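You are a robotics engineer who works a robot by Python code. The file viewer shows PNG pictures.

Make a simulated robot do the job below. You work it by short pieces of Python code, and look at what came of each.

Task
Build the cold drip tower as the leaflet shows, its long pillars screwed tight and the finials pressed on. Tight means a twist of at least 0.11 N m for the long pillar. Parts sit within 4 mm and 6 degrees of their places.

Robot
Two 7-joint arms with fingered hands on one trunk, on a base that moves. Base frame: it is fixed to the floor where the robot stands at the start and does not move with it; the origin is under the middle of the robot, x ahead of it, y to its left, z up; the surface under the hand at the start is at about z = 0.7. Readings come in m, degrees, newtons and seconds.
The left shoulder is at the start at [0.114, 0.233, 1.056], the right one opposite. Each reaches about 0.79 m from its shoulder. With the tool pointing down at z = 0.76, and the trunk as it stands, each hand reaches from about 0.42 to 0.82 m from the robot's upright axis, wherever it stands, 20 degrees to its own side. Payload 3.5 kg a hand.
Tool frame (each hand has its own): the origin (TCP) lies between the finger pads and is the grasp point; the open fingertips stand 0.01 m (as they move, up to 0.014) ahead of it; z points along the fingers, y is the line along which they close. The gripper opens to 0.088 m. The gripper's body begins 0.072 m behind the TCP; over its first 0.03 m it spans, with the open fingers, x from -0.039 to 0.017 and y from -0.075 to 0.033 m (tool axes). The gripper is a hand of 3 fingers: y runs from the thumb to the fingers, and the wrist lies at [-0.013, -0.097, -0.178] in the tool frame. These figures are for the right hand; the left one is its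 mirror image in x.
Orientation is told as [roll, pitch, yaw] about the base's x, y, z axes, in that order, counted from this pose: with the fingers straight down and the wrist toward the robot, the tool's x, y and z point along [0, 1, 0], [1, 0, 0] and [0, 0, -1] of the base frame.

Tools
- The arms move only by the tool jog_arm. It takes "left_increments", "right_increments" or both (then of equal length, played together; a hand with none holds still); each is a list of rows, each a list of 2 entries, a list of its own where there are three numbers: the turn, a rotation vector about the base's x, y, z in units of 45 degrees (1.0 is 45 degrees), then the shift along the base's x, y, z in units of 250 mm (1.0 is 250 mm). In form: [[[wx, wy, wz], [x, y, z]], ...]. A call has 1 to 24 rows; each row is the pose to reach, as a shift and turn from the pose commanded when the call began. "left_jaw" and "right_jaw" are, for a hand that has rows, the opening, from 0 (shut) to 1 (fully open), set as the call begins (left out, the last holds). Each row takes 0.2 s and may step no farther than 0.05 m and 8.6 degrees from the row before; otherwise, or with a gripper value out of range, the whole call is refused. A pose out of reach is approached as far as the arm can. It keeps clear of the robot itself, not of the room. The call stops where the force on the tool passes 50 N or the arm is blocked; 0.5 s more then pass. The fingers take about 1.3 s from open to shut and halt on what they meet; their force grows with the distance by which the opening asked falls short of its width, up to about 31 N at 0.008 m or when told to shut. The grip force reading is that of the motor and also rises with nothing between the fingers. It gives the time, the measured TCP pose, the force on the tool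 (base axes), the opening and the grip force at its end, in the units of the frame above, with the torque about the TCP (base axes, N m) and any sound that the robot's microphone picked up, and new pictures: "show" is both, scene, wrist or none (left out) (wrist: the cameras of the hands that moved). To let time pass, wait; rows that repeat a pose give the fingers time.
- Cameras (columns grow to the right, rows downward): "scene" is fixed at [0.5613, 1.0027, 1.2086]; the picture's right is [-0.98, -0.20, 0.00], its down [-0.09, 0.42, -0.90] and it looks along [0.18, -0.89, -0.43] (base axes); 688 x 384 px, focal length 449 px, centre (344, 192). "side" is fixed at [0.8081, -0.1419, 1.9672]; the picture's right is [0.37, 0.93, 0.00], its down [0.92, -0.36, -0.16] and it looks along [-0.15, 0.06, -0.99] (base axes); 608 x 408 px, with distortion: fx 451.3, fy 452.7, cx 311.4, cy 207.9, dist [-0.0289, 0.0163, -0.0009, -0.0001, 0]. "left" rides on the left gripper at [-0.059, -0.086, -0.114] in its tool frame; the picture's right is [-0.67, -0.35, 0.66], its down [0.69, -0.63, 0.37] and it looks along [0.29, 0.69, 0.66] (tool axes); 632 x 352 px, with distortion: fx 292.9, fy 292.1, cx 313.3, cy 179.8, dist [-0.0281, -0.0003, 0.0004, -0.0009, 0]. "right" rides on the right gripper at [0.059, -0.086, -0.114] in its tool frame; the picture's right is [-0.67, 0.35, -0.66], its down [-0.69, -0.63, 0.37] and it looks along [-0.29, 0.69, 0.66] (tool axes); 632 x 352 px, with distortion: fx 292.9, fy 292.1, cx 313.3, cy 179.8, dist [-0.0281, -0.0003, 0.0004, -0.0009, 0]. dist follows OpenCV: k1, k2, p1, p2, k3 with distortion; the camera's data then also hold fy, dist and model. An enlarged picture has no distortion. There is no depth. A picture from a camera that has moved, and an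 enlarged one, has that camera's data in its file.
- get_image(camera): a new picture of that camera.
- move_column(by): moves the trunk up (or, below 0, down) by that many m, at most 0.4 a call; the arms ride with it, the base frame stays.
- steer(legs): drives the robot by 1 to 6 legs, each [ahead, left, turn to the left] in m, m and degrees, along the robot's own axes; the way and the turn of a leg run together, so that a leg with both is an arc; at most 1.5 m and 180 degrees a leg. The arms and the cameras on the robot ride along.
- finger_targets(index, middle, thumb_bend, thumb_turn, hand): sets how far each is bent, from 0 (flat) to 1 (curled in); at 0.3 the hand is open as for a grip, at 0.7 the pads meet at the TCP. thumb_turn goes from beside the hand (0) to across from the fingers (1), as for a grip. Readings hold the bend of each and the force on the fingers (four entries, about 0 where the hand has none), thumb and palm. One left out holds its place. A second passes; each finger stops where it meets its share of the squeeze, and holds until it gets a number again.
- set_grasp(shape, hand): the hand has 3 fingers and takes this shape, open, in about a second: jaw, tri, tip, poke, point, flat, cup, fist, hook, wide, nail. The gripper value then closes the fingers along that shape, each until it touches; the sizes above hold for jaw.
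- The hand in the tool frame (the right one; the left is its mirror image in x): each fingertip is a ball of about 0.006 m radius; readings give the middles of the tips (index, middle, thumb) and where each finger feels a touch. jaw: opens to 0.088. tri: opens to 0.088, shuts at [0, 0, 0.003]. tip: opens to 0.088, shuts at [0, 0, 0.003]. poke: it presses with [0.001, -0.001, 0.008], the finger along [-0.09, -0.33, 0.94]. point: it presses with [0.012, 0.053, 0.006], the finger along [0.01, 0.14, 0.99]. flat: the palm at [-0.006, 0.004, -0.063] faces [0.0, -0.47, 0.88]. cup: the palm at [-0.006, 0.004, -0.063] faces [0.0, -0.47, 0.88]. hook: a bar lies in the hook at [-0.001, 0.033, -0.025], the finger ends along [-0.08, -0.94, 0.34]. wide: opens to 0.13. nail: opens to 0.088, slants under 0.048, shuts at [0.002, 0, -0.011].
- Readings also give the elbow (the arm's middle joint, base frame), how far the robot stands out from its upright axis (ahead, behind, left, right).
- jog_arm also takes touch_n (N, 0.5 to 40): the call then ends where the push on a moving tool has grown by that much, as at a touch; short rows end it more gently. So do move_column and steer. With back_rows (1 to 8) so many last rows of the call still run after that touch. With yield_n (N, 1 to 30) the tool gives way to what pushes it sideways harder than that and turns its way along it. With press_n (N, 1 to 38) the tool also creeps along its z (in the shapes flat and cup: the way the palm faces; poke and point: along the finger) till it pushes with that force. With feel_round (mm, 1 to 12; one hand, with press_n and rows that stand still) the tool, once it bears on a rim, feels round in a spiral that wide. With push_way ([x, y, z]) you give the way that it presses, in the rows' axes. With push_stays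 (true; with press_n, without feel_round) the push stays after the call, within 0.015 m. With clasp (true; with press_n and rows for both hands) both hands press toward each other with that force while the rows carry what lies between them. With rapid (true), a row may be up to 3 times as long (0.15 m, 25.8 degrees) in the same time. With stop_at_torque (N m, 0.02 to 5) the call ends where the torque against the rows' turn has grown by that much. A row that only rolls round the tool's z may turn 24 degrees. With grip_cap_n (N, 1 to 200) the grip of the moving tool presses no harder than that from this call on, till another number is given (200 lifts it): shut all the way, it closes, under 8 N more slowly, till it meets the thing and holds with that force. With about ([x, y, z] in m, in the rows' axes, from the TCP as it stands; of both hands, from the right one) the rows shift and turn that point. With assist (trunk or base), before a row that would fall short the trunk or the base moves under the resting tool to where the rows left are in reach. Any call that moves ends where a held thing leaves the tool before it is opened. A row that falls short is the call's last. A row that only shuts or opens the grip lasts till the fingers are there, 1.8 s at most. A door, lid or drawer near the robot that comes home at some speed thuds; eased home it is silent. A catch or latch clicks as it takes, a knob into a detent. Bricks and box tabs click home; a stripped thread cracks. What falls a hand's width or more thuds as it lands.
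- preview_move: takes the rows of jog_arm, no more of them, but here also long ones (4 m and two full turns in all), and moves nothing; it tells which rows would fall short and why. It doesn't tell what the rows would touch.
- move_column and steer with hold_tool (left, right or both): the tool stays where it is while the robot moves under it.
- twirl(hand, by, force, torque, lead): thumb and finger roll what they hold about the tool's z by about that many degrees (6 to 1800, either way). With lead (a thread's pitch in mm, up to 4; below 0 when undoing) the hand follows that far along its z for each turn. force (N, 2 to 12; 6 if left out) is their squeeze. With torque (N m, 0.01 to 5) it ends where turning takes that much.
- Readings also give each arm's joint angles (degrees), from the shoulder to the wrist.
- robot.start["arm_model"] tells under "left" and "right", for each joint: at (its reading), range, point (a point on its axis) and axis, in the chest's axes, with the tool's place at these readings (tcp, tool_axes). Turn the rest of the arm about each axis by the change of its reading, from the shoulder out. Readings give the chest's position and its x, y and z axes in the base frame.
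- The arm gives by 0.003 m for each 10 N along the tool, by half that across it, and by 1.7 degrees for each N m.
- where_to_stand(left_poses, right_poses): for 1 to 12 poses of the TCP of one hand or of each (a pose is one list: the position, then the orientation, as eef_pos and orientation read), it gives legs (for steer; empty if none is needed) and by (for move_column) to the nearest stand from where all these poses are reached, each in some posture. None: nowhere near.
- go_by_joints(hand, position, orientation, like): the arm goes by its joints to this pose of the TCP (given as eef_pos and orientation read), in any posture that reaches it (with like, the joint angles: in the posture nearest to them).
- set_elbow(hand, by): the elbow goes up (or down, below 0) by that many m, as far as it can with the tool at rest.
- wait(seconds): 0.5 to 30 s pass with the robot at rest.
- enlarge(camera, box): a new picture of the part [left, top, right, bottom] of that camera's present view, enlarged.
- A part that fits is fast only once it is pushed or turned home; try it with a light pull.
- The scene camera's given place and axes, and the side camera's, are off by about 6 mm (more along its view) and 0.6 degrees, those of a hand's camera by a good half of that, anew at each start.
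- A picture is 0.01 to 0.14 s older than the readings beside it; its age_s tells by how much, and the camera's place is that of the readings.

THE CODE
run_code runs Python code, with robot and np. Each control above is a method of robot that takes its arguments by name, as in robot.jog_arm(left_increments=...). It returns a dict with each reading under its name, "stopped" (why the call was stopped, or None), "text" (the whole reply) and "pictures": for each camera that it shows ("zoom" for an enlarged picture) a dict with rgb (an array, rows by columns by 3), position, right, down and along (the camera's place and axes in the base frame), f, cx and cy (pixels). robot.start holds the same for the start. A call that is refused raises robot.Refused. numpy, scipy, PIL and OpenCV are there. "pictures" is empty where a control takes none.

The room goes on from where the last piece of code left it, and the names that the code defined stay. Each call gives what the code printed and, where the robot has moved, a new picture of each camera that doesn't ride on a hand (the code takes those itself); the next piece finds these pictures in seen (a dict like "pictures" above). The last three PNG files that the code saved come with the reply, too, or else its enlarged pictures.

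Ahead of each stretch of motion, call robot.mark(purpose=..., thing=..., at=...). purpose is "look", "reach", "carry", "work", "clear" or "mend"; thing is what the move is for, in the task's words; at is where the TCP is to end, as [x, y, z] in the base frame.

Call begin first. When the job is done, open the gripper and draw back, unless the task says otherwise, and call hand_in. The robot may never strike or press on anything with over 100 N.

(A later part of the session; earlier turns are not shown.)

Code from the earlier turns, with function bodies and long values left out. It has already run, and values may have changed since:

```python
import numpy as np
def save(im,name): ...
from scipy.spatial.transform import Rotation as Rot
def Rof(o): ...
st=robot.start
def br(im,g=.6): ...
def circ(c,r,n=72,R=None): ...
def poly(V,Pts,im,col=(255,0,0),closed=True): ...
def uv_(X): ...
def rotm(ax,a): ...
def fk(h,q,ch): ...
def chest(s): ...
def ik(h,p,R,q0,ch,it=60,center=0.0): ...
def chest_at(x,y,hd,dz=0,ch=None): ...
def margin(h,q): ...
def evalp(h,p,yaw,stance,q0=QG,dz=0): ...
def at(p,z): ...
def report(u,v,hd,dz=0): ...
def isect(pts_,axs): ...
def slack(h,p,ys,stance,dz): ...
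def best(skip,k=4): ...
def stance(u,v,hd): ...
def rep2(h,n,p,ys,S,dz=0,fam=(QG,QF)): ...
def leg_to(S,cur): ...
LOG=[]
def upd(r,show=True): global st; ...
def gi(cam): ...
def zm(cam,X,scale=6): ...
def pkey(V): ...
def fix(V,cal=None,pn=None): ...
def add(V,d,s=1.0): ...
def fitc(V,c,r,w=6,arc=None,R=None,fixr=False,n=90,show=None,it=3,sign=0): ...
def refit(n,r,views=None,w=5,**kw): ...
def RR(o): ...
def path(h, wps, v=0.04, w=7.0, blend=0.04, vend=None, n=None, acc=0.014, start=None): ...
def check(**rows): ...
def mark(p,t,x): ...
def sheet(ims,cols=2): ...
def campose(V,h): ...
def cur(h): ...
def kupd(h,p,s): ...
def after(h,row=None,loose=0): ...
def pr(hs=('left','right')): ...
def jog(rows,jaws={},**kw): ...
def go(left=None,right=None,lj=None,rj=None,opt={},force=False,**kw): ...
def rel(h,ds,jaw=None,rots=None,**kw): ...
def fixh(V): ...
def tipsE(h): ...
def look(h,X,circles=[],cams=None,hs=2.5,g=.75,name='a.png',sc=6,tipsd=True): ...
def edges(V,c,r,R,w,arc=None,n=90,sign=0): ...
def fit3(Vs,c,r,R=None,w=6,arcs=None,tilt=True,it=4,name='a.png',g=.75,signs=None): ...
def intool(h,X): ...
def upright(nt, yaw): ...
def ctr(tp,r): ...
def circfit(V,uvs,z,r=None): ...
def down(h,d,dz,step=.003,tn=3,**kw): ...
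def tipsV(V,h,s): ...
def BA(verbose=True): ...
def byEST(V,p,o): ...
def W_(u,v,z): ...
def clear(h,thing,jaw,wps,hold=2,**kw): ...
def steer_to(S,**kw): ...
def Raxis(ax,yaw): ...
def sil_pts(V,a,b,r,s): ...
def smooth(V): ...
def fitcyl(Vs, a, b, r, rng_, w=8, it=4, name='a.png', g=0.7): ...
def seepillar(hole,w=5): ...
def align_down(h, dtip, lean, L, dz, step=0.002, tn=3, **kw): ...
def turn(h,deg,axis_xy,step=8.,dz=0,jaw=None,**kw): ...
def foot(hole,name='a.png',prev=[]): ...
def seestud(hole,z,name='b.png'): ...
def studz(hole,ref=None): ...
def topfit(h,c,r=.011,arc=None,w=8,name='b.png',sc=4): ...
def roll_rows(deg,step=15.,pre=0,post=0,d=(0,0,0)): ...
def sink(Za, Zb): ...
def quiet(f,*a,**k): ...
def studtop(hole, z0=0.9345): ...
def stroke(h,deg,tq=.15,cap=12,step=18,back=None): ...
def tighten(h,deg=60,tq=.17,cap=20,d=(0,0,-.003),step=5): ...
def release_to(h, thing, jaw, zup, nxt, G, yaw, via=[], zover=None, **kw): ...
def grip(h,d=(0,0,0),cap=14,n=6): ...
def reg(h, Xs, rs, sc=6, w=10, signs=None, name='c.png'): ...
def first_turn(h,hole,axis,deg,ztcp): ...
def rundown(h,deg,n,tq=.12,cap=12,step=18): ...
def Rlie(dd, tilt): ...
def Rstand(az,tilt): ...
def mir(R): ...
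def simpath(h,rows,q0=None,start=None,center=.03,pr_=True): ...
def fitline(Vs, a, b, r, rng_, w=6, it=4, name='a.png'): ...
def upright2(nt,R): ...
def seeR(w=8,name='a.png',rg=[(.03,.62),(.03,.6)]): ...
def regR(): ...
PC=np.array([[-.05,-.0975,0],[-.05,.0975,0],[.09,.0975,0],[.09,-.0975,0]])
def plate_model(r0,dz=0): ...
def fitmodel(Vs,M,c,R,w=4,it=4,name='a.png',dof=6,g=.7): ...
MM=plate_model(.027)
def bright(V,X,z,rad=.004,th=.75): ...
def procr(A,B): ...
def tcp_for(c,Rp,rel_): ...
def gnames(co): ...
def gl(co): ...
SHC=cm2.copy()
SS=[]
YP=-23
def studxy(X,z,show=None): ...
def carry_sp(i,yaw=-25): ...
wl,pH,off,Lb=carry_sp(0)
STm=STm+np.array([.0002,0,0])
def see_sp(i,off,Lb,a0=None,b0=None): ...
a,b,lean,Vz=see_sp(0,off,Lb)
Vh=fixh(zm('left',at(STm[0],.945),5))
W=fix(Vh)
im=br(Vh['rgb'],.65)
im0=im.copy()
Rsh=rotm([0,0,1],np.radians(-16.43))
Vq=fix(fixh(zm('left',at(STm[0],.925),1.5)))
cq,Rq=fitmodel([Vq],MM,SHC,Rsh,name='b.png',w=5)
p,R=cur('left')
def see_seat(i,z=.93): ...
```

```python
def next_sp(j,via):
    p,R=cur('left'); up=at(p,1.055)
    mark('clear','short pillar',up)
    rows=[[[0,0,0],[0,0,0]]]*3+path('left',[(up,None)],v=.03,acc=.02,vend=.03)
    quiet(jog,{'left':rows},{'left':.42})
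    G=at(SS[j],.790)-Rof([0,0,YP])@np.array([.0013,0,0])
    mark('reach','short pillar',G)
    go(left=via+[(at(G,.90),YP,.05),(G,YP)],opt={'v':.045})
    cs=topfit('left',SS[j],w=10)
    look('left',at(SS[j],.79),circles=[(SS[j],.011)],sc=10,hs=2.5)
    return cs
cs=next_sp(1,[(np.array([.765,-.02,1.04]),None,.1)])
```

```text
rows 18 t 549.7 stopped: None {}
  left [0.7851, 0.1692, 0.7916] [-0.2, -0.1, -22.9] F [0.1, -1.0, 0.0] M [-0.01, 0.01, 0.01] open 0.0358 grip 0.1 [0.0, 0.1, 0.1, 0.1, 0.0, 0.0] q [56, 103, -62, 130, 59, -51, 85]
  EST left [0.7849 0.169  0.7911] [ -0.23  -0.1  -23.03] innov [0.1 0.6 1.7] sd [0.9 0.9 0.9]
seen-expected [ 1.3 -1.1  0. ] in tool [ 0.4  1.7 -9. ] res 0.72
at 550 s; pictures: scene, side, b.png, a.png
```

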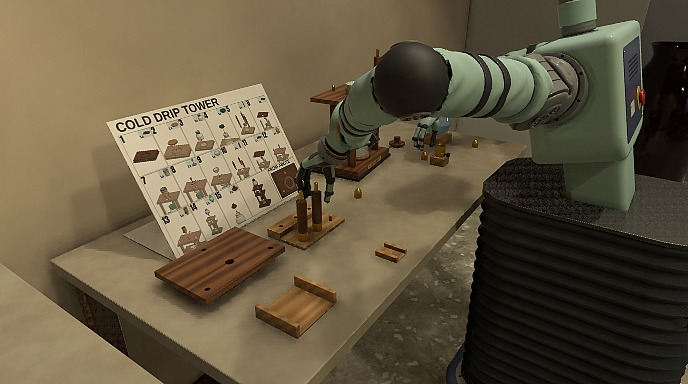

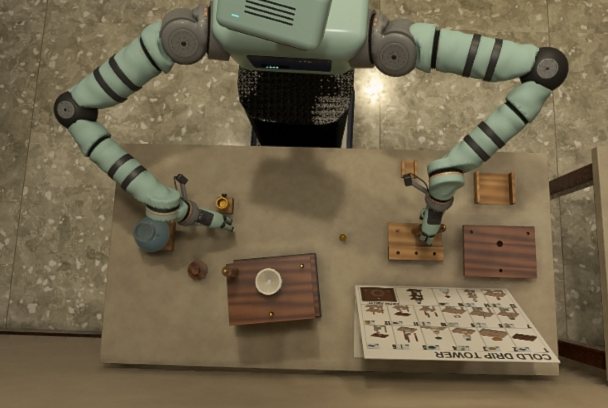

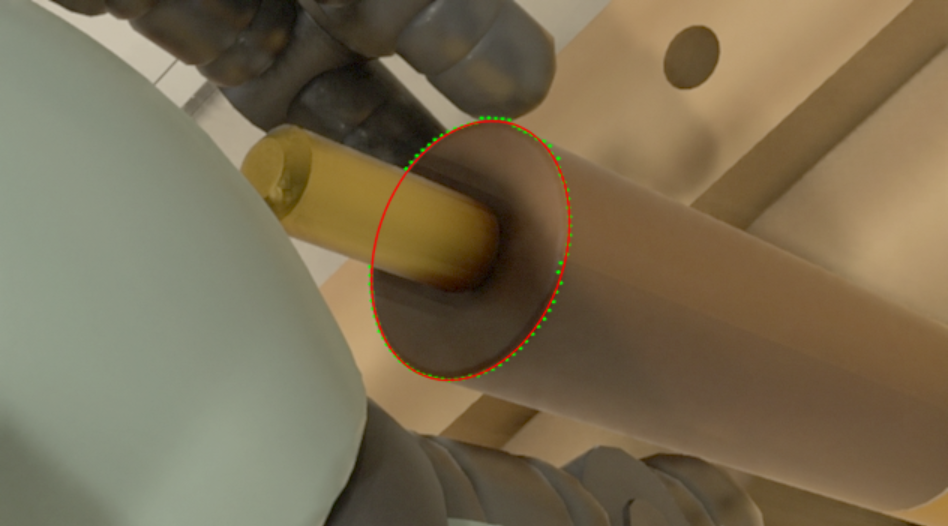

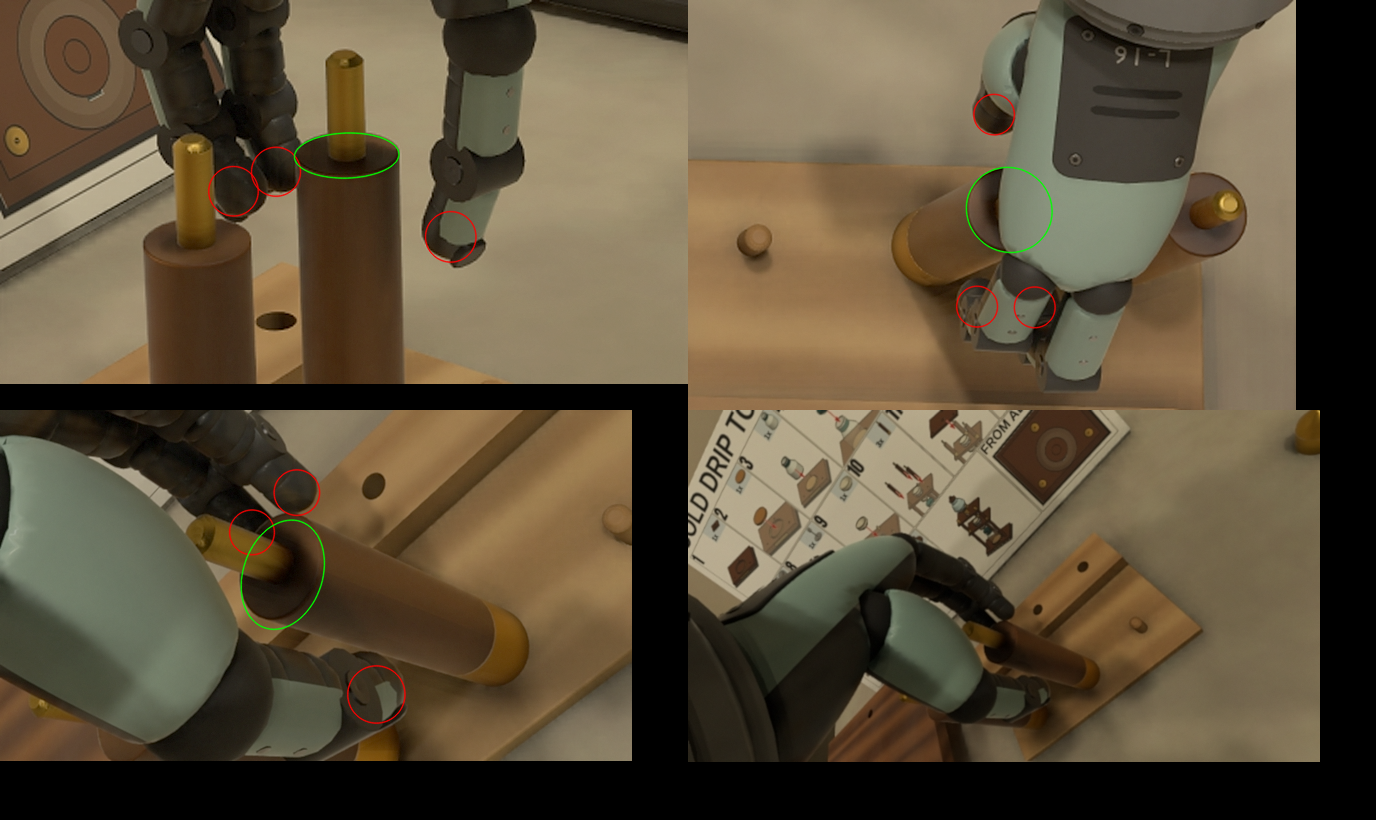

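```python
p,R=cur('left'); d=R@np.array([-.0004,0,0]); d[2]=-.0005
grip('left',d,cap=10,n=7); cu=ctr(st['left_fingertips'],.011); print(cu,st.get('left_touch'))
ff=st['left_finger forces']; assert min(ff[0],ff[1])>1.2 and ff[4]>4 and -.0005<cu[0]<.004
wl,pH,off,Lb=carry_sp(2)
p,R=cur('left'); wl=[(at(p,p[2]+.13),None,.06),(W_(.79,.27,1.045),None,.08),(at(pH,1.04),-25,.012),(pH,-25)]
mark('carry','short pillar',at(pH,.917+Lb))
go(left=wl,opt={'v':.038,'acc':.009}); print(st['left_fingertips'], ctr(st['left_fingertips'],.011))
a,b,lean,Vz=see_sp(2,off,Lb)
def close_view(i,a,name='b.png'):
    Vh=fixh(zm('left',at(STm[i],.945),5)); W=fix(Vh); im=br(Vh['rgb'],.65); im0=im.copy()
    poly(W,circ(a,.011),im); poly(W,circ(at(STm[i],.917),.0049),im,(0,255,0)); poly(W,SHC+PC[[0,1,2,3,0]]@Rsh.T,im,(0,255,0)); save(sheet([im0,im]),name)
close_view(2,a)
```

```text
t 551.9 stopped: None {'left_mean force': [0.39, -0.3, 0.12], 'left_touch': [[-0.0023, 0.0061, 0.0045], [0.0083, 0.0082, 0.003], [0.0006, -0.0122, 0.0019]], 'right_mean force': [-0.25, 0.04, 0.01]}
  left [0.7842, 0.1703, 0.7926] [-0.2, -0.1, -22.9] F [0.4, 0.1, 0.1] M [-0.04, -0.03, -0.02] open 0.0122 grip 8.1 [5.6, 2.7, 0.0, 0.0, 7.8, 0.1] q [56, 103, -62, 130, 59, -51, 86]
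  EST left [0.7848 0.1689 0.7909] [ -0.24  -0.15 -23.01] innov [0.2 0.5 0.7] sd [0.7 0.7 0.7]
  tips [[-0.0053, 0.009, 0.0033], [0.0094, 0.012, 0.0031], [0.0008, -0.016, 0.0033]]
[ 0.00456765 -0.00183649  0.01465606] [[-0.0023, 0.0061, 0.0045], [0.0083, 0.0082, 0.003], [0.0006, -0.0122, 0.0019]]
Traceback (most recent call last):
  File "code161", line 3, in <module>
    ff=st['left_finger forces']; assert min(ff[0],ff[1])>1.2 and ff[4]>4 and -.0005<cu[0]<.004
                                        ^^^^^^^^^^^^^^^^^^^^^^^^^^^^^^^^^^^^^^^^^^^^^^^^^^^^^^
AssertionError
at 552 s; pictures: scene, side
```

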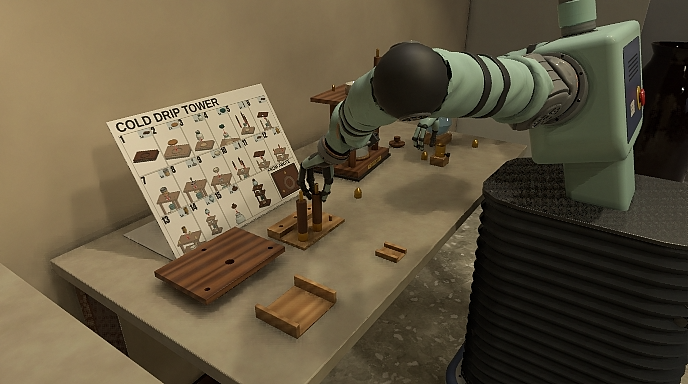

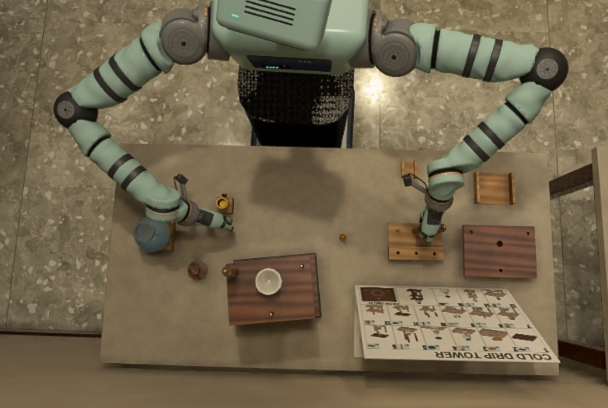

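```python
cs=topfit('left',SS[1],w=10)
Vs=look('left',at(SS[1],.79),circles=[(SS[1],.011)],sc=12,hs=3.5)
for i in range(2):
    upd(robot.wait(seconds=0.5),False); print(st['left_fingertips'],st['left_touch'],st['left_finger forces'],st['left_bend'],st['left_opening'])
for L in LOG:
    if 533<L['time']<543: print(L['time'],L['left_bend'],L['left_opening'])
```

```text
seen-expected [ 1.2 -1.   0. ] in tool [ 0.6  1.6 -9.2] res 1.62
[[-0.0058, 0.008, 0.004], [0.0106, 0.0128, 0.0027], [0.0004, -0.0147, 0.0028]] [[-0.0036, 0.006, 0.0038], [0.009, 0.0096, 0.0029], [0.0011, -0.0105, 0.0022]] [5.2, 4.4, 0.1, 0.0, 7.9, 0.0] [0.67, 0.64, 0.62, 1.0] 0.0117
[[-0.0036, 0.0023, 0.0012], [0.0091, 0.0092, 0.0028], [-0.0019, -0.0066, 0.0002]] [None, [0.011, 0.0045, 0.0034], None] [0.0, 0.6, 0.1, 0.0, 0.0, 0.1] [0.72, 0.69, 0.63, 1.0] 0.0117
533.7 [0.65, 0.64, 0.61, 1.0] 0.0155
539.1 [0.65, 0.64, 0.62, 1.0] 0.0143
542.0 [0.65, 0.64, 0.62, 1.0] 0.0146
at 553 s; pictures: scene, side, b.png, a.png
```

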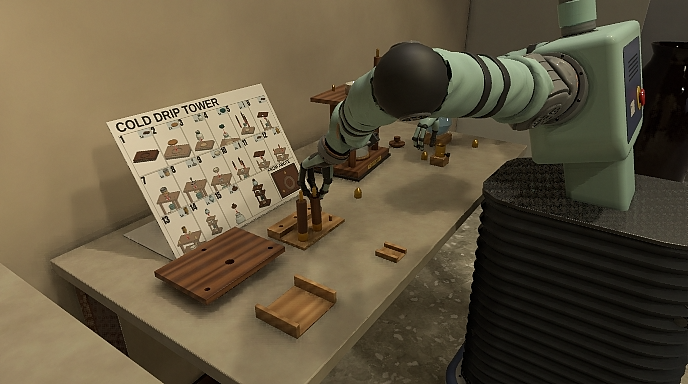

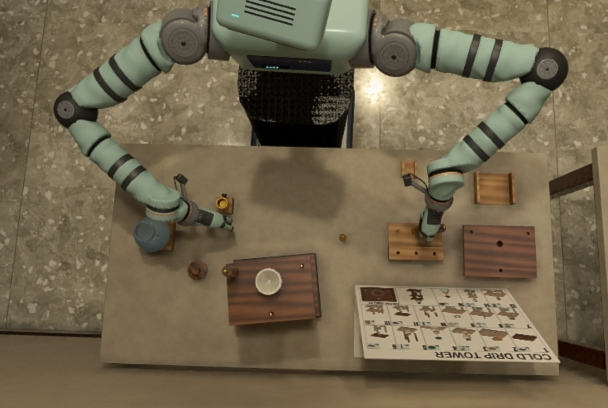

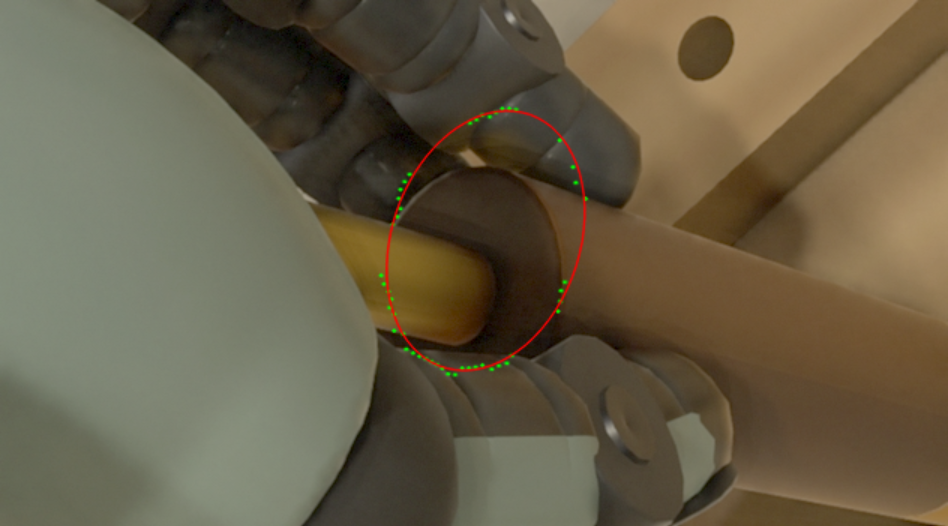

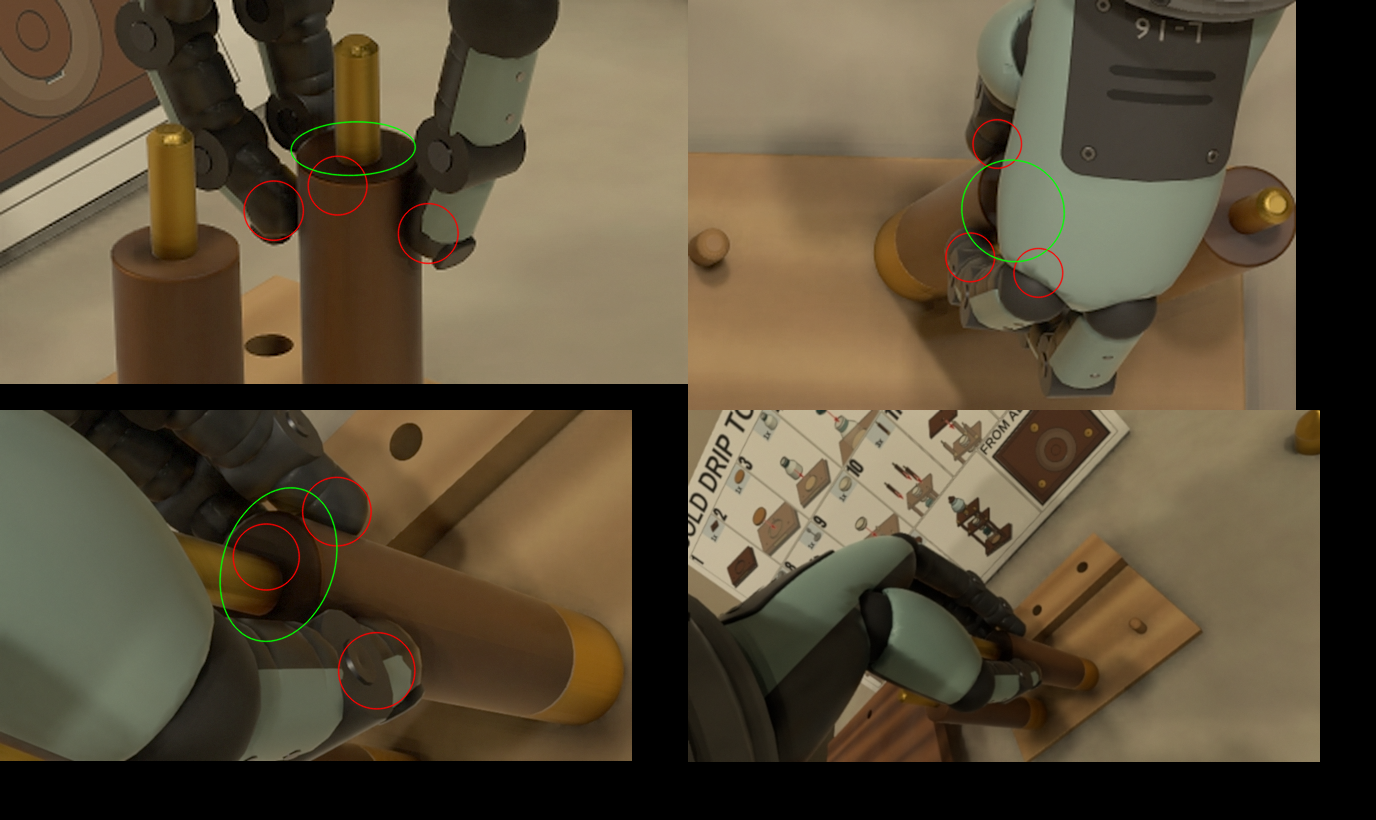

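```python
Vs=look('left',at(SS[1],.77),circles=[(SS[1],.011),(at(SS[1],.709),.011)],sc=6,hs=2)
print(st['left_wrist_force'])
```

```text
[1.4, -0.9, -0.6]
at 553 s; pictures: a.png
```

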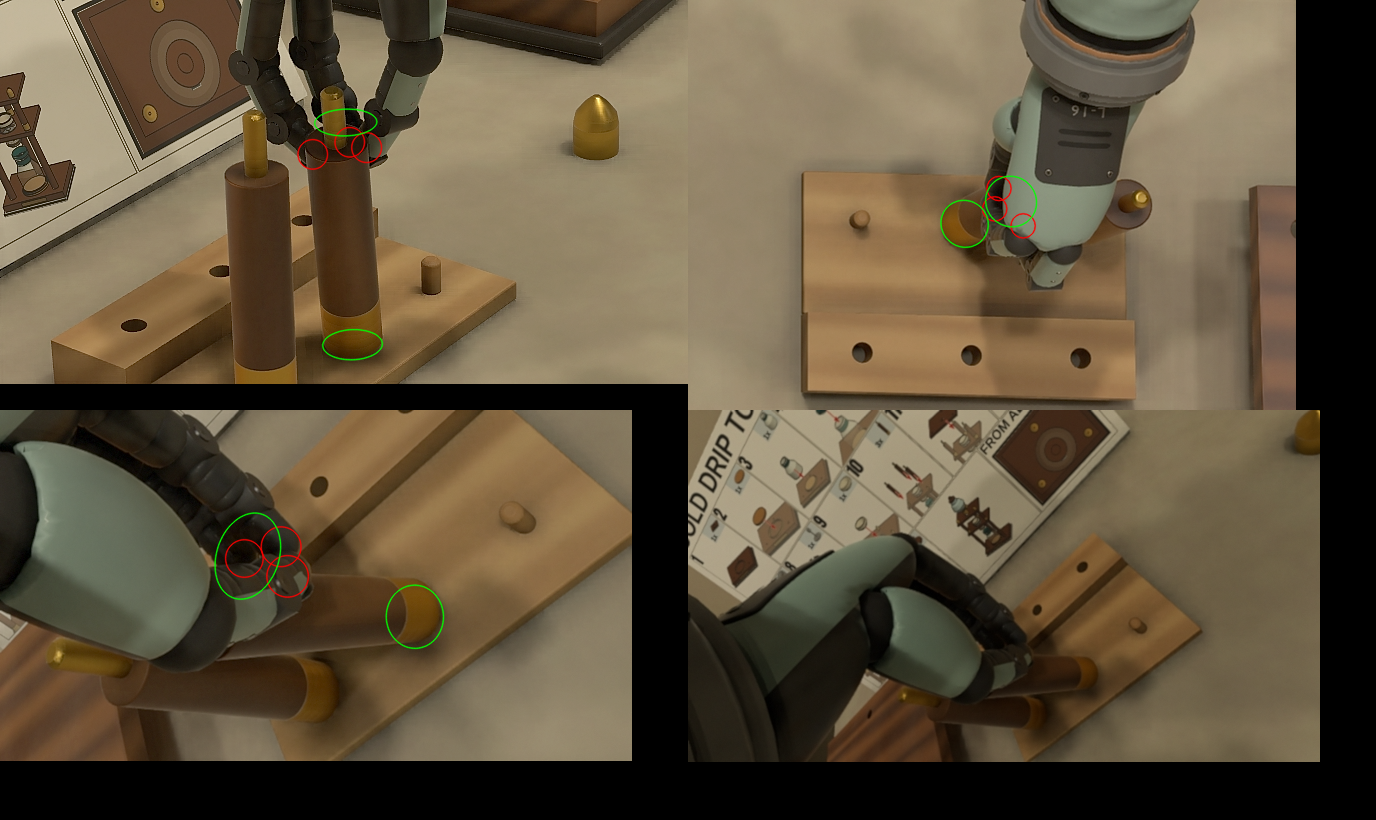

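```python
p,R=cur('left'); mark('mend','short pillar',p)
rel('left',[[0,0,0]]*5,jaw=.42)
Vs=look('left',at(SS[1],.77),circles=[(SS[1],.011),(at(SS[1],.709),.011)],sc=6,hs=2)
cs=topfit('left',SS[1],w=10)
```

```text
t 554.9 stopped: None {'left_mean force': [0.02, -0.41, -0.03], 'right_mean force': [-0.09, -0.08, -0.12]}
  left [0.7842, 0.1705, 0.7926] [-0.2, -0.1, -22.9] F [0.9, -0.4, -0.6] M [0.01, 0.01, -0.02] open 0.0345 grip 0.1 [0.0, 0.1, 0.0, 0.0, 0.1, 0.0] q [56, 103, -62, 130, 59, -51, 86]
  EST left [0.7848 0.169  0.7911] [ -0.23  -0.13 -23.  ] innov [0.1 0.5 0.4] sd [0.6 0.6 0.6]
seen-expected [ 1.5 -0.9  0. ] in tool [ 0.7  1.9 -9. ] res 0.78
at 555 s; pictures: scene, side, a.png, b.png
```

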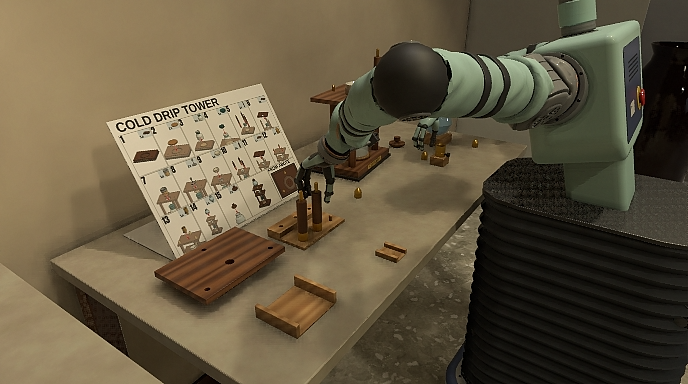

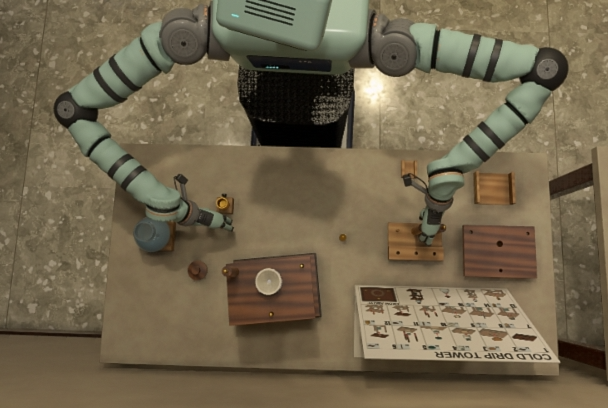

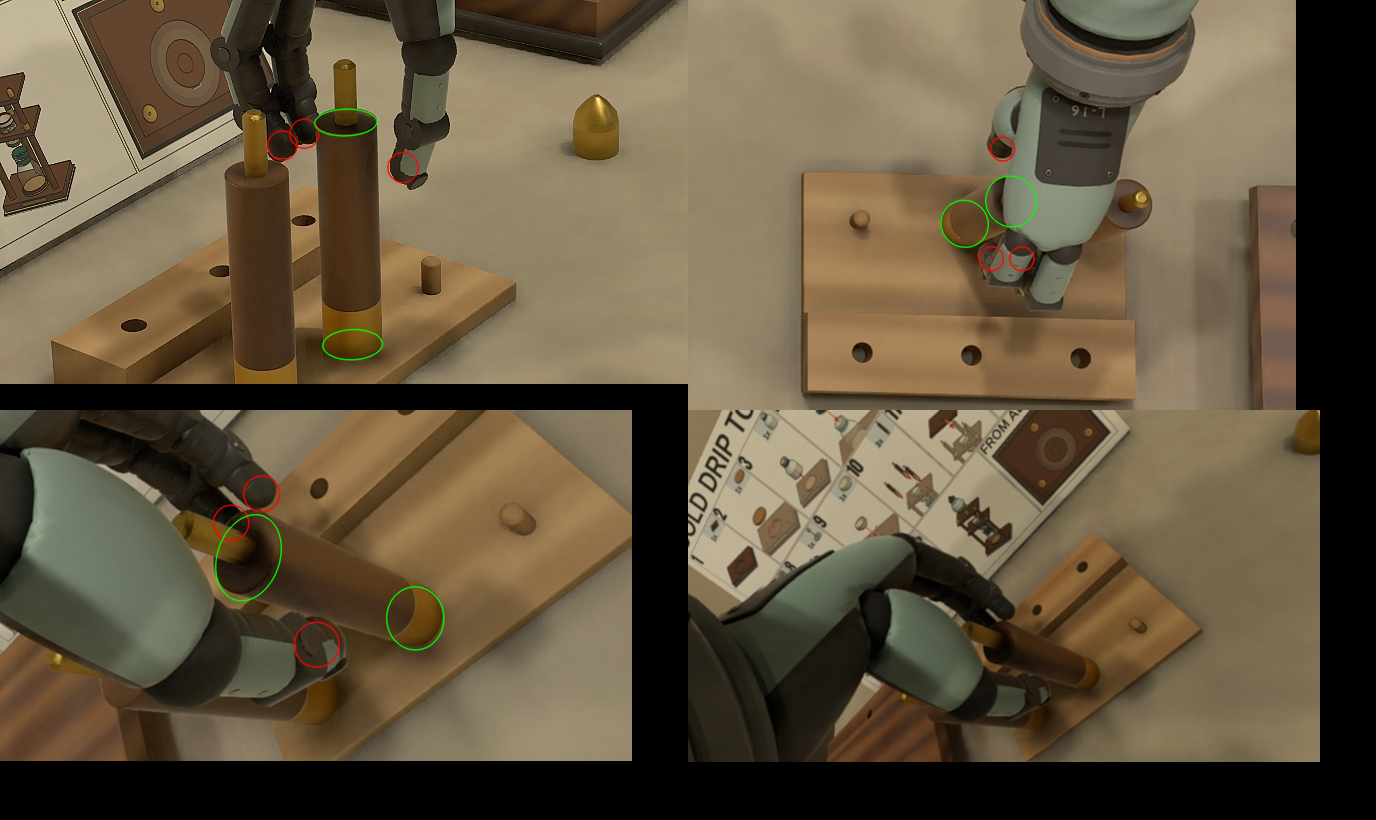

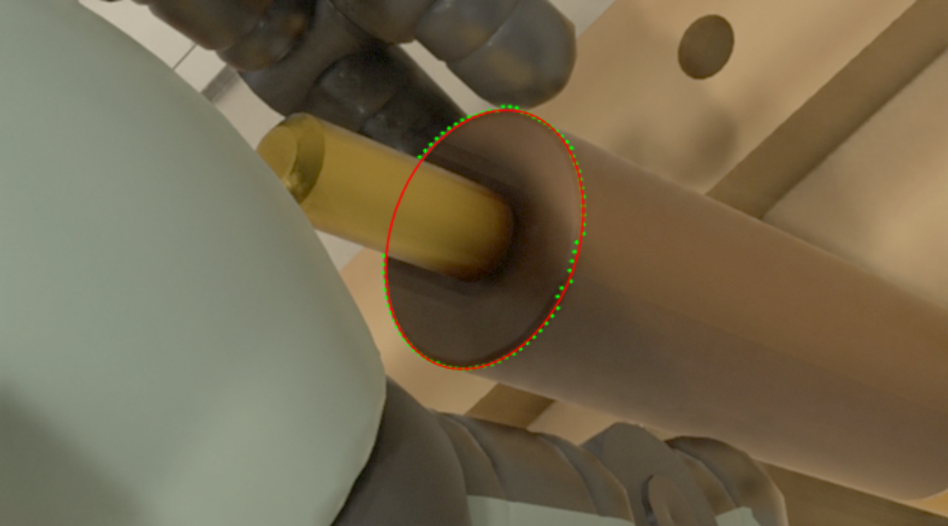

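```python
p,R=cur('left'); d=R@np.array([0,.0013,0]); d[2]=-.0008
mark('reach','short pillar',p+d)
rel('left',[d]*7,jaw=.125,grip_cap_n=11)
def gs(h,r=.011): print('  ',st['time'],st[h+'_fingertips'],st[h+'_finger forces'],st[h+'_bend'],st[h+'_opening'],st[h+'_gripper_force'],(ctr(st[h+'_fingertips'],r)*1e3).round(1))
gs('left')
upd(robot.wait(seconds=0.5),False); gs('left')
```

```text
t 556.4 stopped: None {'left_mean force': [-0.1, -0.15, -0.02], 'left_touch': [[-0.004, 0.0114, 0.0028], [0.0069, 0.0099, 0.0022], [-0.0003, -0.0101, 0.002]], 'right_mean force': [0.08, 0.04, -0.01]}
  left [0.786, 0.1688, 0.7898] [-0.2, -0.1, -22.9] F [-1.0, -0.1, 0.2] M [-0.01, 0.03, -0.01] open 0.0195 grip 11.1 [6.3, 2.7, 0.1, 0.0, 8.6, 0.1] q [56, 103, -62, 130, 59, -51, 86]
  EST left [0.7859 0.1686 0.7902] [ -0.17  -0.07 -22.98] innov [-0.5  0.3 -0.3] sd [0.6 0.6 0.6]
   556.4 [[-0.0053, 0.0139, 0.0035], [0.01, 0.0145, 0.0021], [0.0003, -0.0145, 0.0025]] [6.3, 2.7, 0.1, 0.0, 8.6, 0.1] [0.63, 0.64, 0.61, 1.0] 0.0195 11.1 [ 2.9  0.8 15.5]
   556.9 [[-0.0053, 0.0139, 0.0035], [0.01, 0.0145, 0.0021], [0.0003, -0.0145, 0.0025]] [6.2, 2.5, 0.0, 0.0, 8.7, 0.1] [0.63, 0.64, 0.61, 1.0] 0.0193 11.0 [ 2.9  0.8 15.5]
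at 557 s; pictures: scene, side
```

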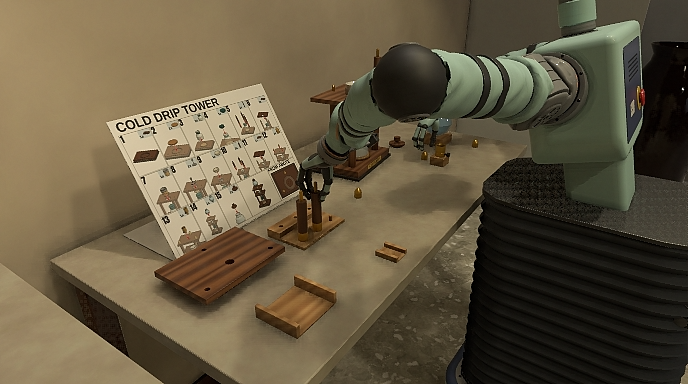

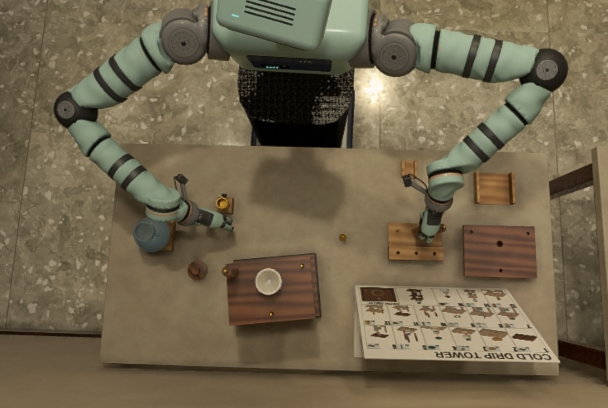

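```python
p,R=cur('left'); off=np.array([.0015,0,0]); Lb=p[2]-.709; pH=at(STm[2],.9325+.008+Lb)-Rof([0,0,-25])@off
wl=[(at(p,p[2]+.13),None,.06),(W_(.79,.27,1.045),None,.08),(at(pH,1.04),-25,.012),(pH,-25)]
mark('carry','short pillar',at(pH,.917+Lb))
go(left=wl,opt={'v':.038,'acc':.009}); gs('left')
a,b,lean,Vz=see_sp(2,off,Lb)
def close_view(i,a,name='b.png'):
    Vh=fixh(zm('left',at(STm[i],.945),5)); W=fix(Vh); im=br(Vh['rgb'],.65); im0=im.copy()
    poly(W,circ(a,.011),im); poly(W,circ(at(STm[i],.917),.0049),im,(0,255,0)); poly(W,SHC+PC[[0,1,2,3,0]]@Rsh.T,im,(0,255,0)); save(sheet([im0,im]),name)
close_view(2,a)
```

```text
rows 21 t 562.0 stopped: None {'left_touch': [[-0.005, 0.0093, 0.003], [0.0063, 0.0108, 0.0019], [-0.0007, -0.0106, 0.001]]}
  left [0.8422, -0.2636, 1.0218] [0.3, -0.3, -24.9] F [-1.1, -0.5, -0.6] M [0.04, 0.0, 0.02] open 0.0176 grip 11.4 [6.6, 2.2, 0.0, 0.0, 8.3, 0.0] q [115, 22, -60, 47, 90, -98, 78]
  EST left [ 0.8426 -0.2631  1.0213] [  0.19  -0.25 -24.91] innov [ 0.4 -2.8 -0.6] sd [0.8 0.8 0.8]
   562.0 [[-0.0056, 0.0123, 0.0028], [0.0097, 0.0136, 0.0021], [-0.0009, -0.0136, 0.0019]] [6.6, 2.2, 0.0, 0.0, 8.3, 0.0] [0.64, 0.64, 0.63, 1.0] 0.0176 11.4 [ 3.1  0.5 14.7]
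axis [ 0.8438 -0.2611  0.9402] [ 0.8434 -0.2629  1.0093] res 0.5
foot-stud [ 0.8 -1.   7.7] lean [-0.005 -0.025  1.   ]
at 562 s; pictures: scene, side, a.png, b.png
```

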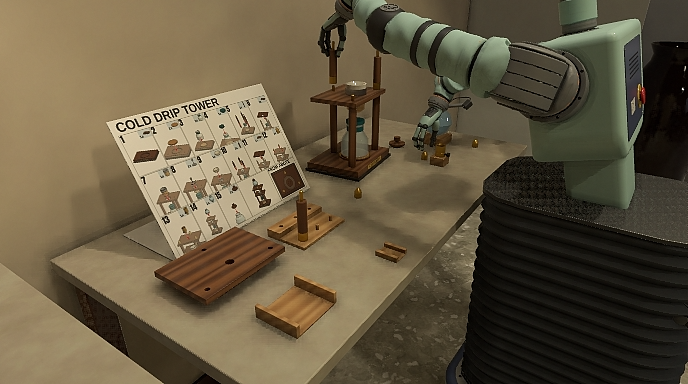

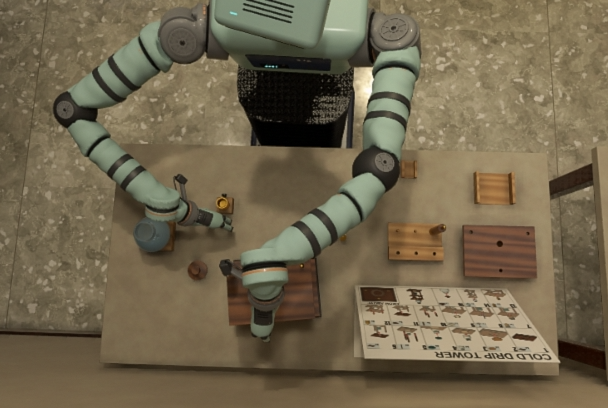

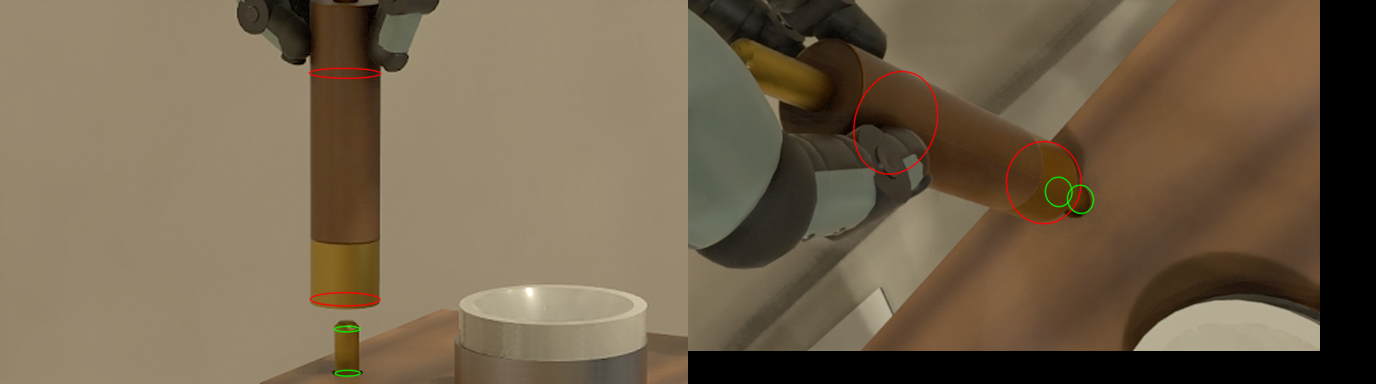

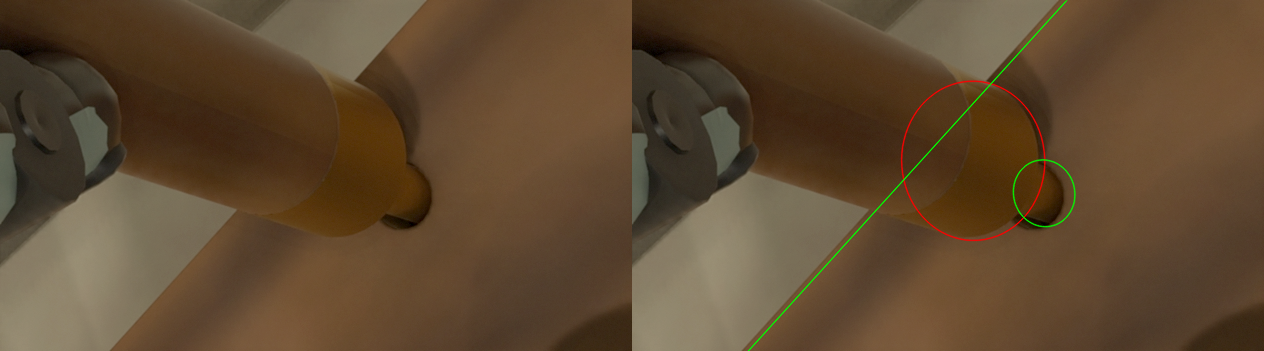

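```python
p,R=cur('left'); mark('carry','short pillar',at(p+[-.0005,.003,0],.917+Lb))
align_down('left',(-.0007,.0016),lean,Lb,.025,step=.0025,tn=3); gs('left')
see_seat(2)
```

```text
t 564.9 stopped: stopped in row 11 (left hand): the force on the tool changed by as much as was asked; the commanded pose now lies on the row's line, as far along as the tool got {'left_touch': [[-0.0033, 0.0107, 0.0029], [0.0071, 0.0102, 0.0023], [0.0003, -0.01, 0.0012]], 'stopped in row 11 (left hand)': "the force on the tool changed by as much as was asked; the commanded pose now lies on the row's line, as far along as the tool got"}
  left [0.842, -0.2592, 1.0014] [-1.0, -0.5, -24.8] F [0.5, -0.4, 0.9] M [-0.03, -0.03, 0.0] open 0.0176 grip 10.6 [7.3, 3.6, 0.0, 0.1, 9.2, 0.0] q [111, 25, -60, 54, 88, -97, 81]
  EST left [ 0.8422 -0.2596  1.0002] [ -1.06  -0.46 -24.91] innov [-0.3 -0.2  3.9] sd [0.8 0.8 1.1]
   564.9 [[-0.0043, 0.0126, 0.003], [0.0094, 0.014, 0.002], [0.0003, -0.0142, 0.0022]] [7.3, 3.6, 0.0, 0.1, 9.2, 0.0] [0.64, 0.64, 0.63, 1.0] 0.0176 10.6 [ 3.9  0.2 14.9]
at 565 s; pictures: scene, side, a.png
```

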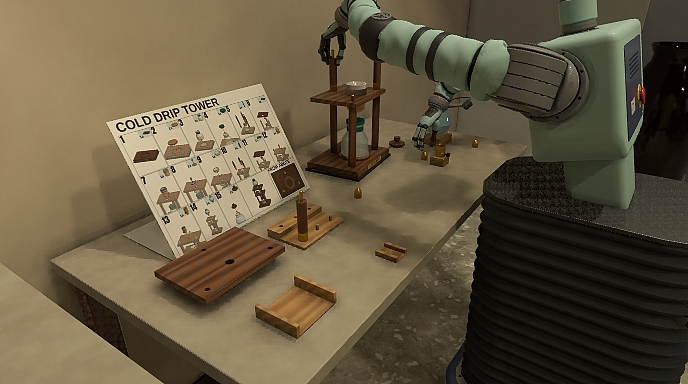

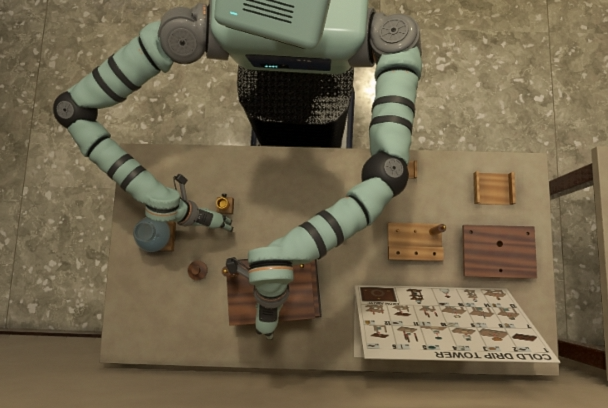

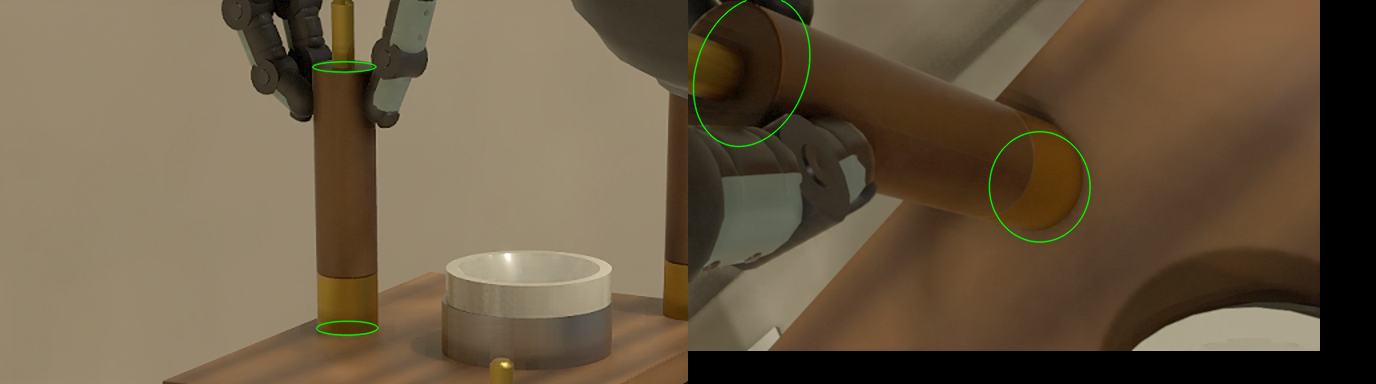

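```python
cs=next_sp(2,[(np.array([.83,.02,1.04]),None,.1)])
```

```text
rows 18 t 572.5 stopped: None {}
  left [0.8026, 0.2153, 0.7914] [-0.2, -0.2, -23.0] F [0.1, 0.5, 0.7] M [-0.01, 0.0, 0.02] open 0.0365 grip 0.1 [0.1, 0.0, 0.0, 0.1, 0.1, 0.0] q [46, 108, -57, 124, 60, -38, 75]
  EST left [0.8036 0.2149 0.7906] [ -0.22  -0.22 -23.12] innov [-0.9  0.4  0.9] sd [0.9 0.9 0.9]
seen-expected [ 2.2 -1.6  0. ] in tool [ 0.7  3.3 -9.6] res 0.67
at 573 s; pictures: scene, side, b.png, a.png
```

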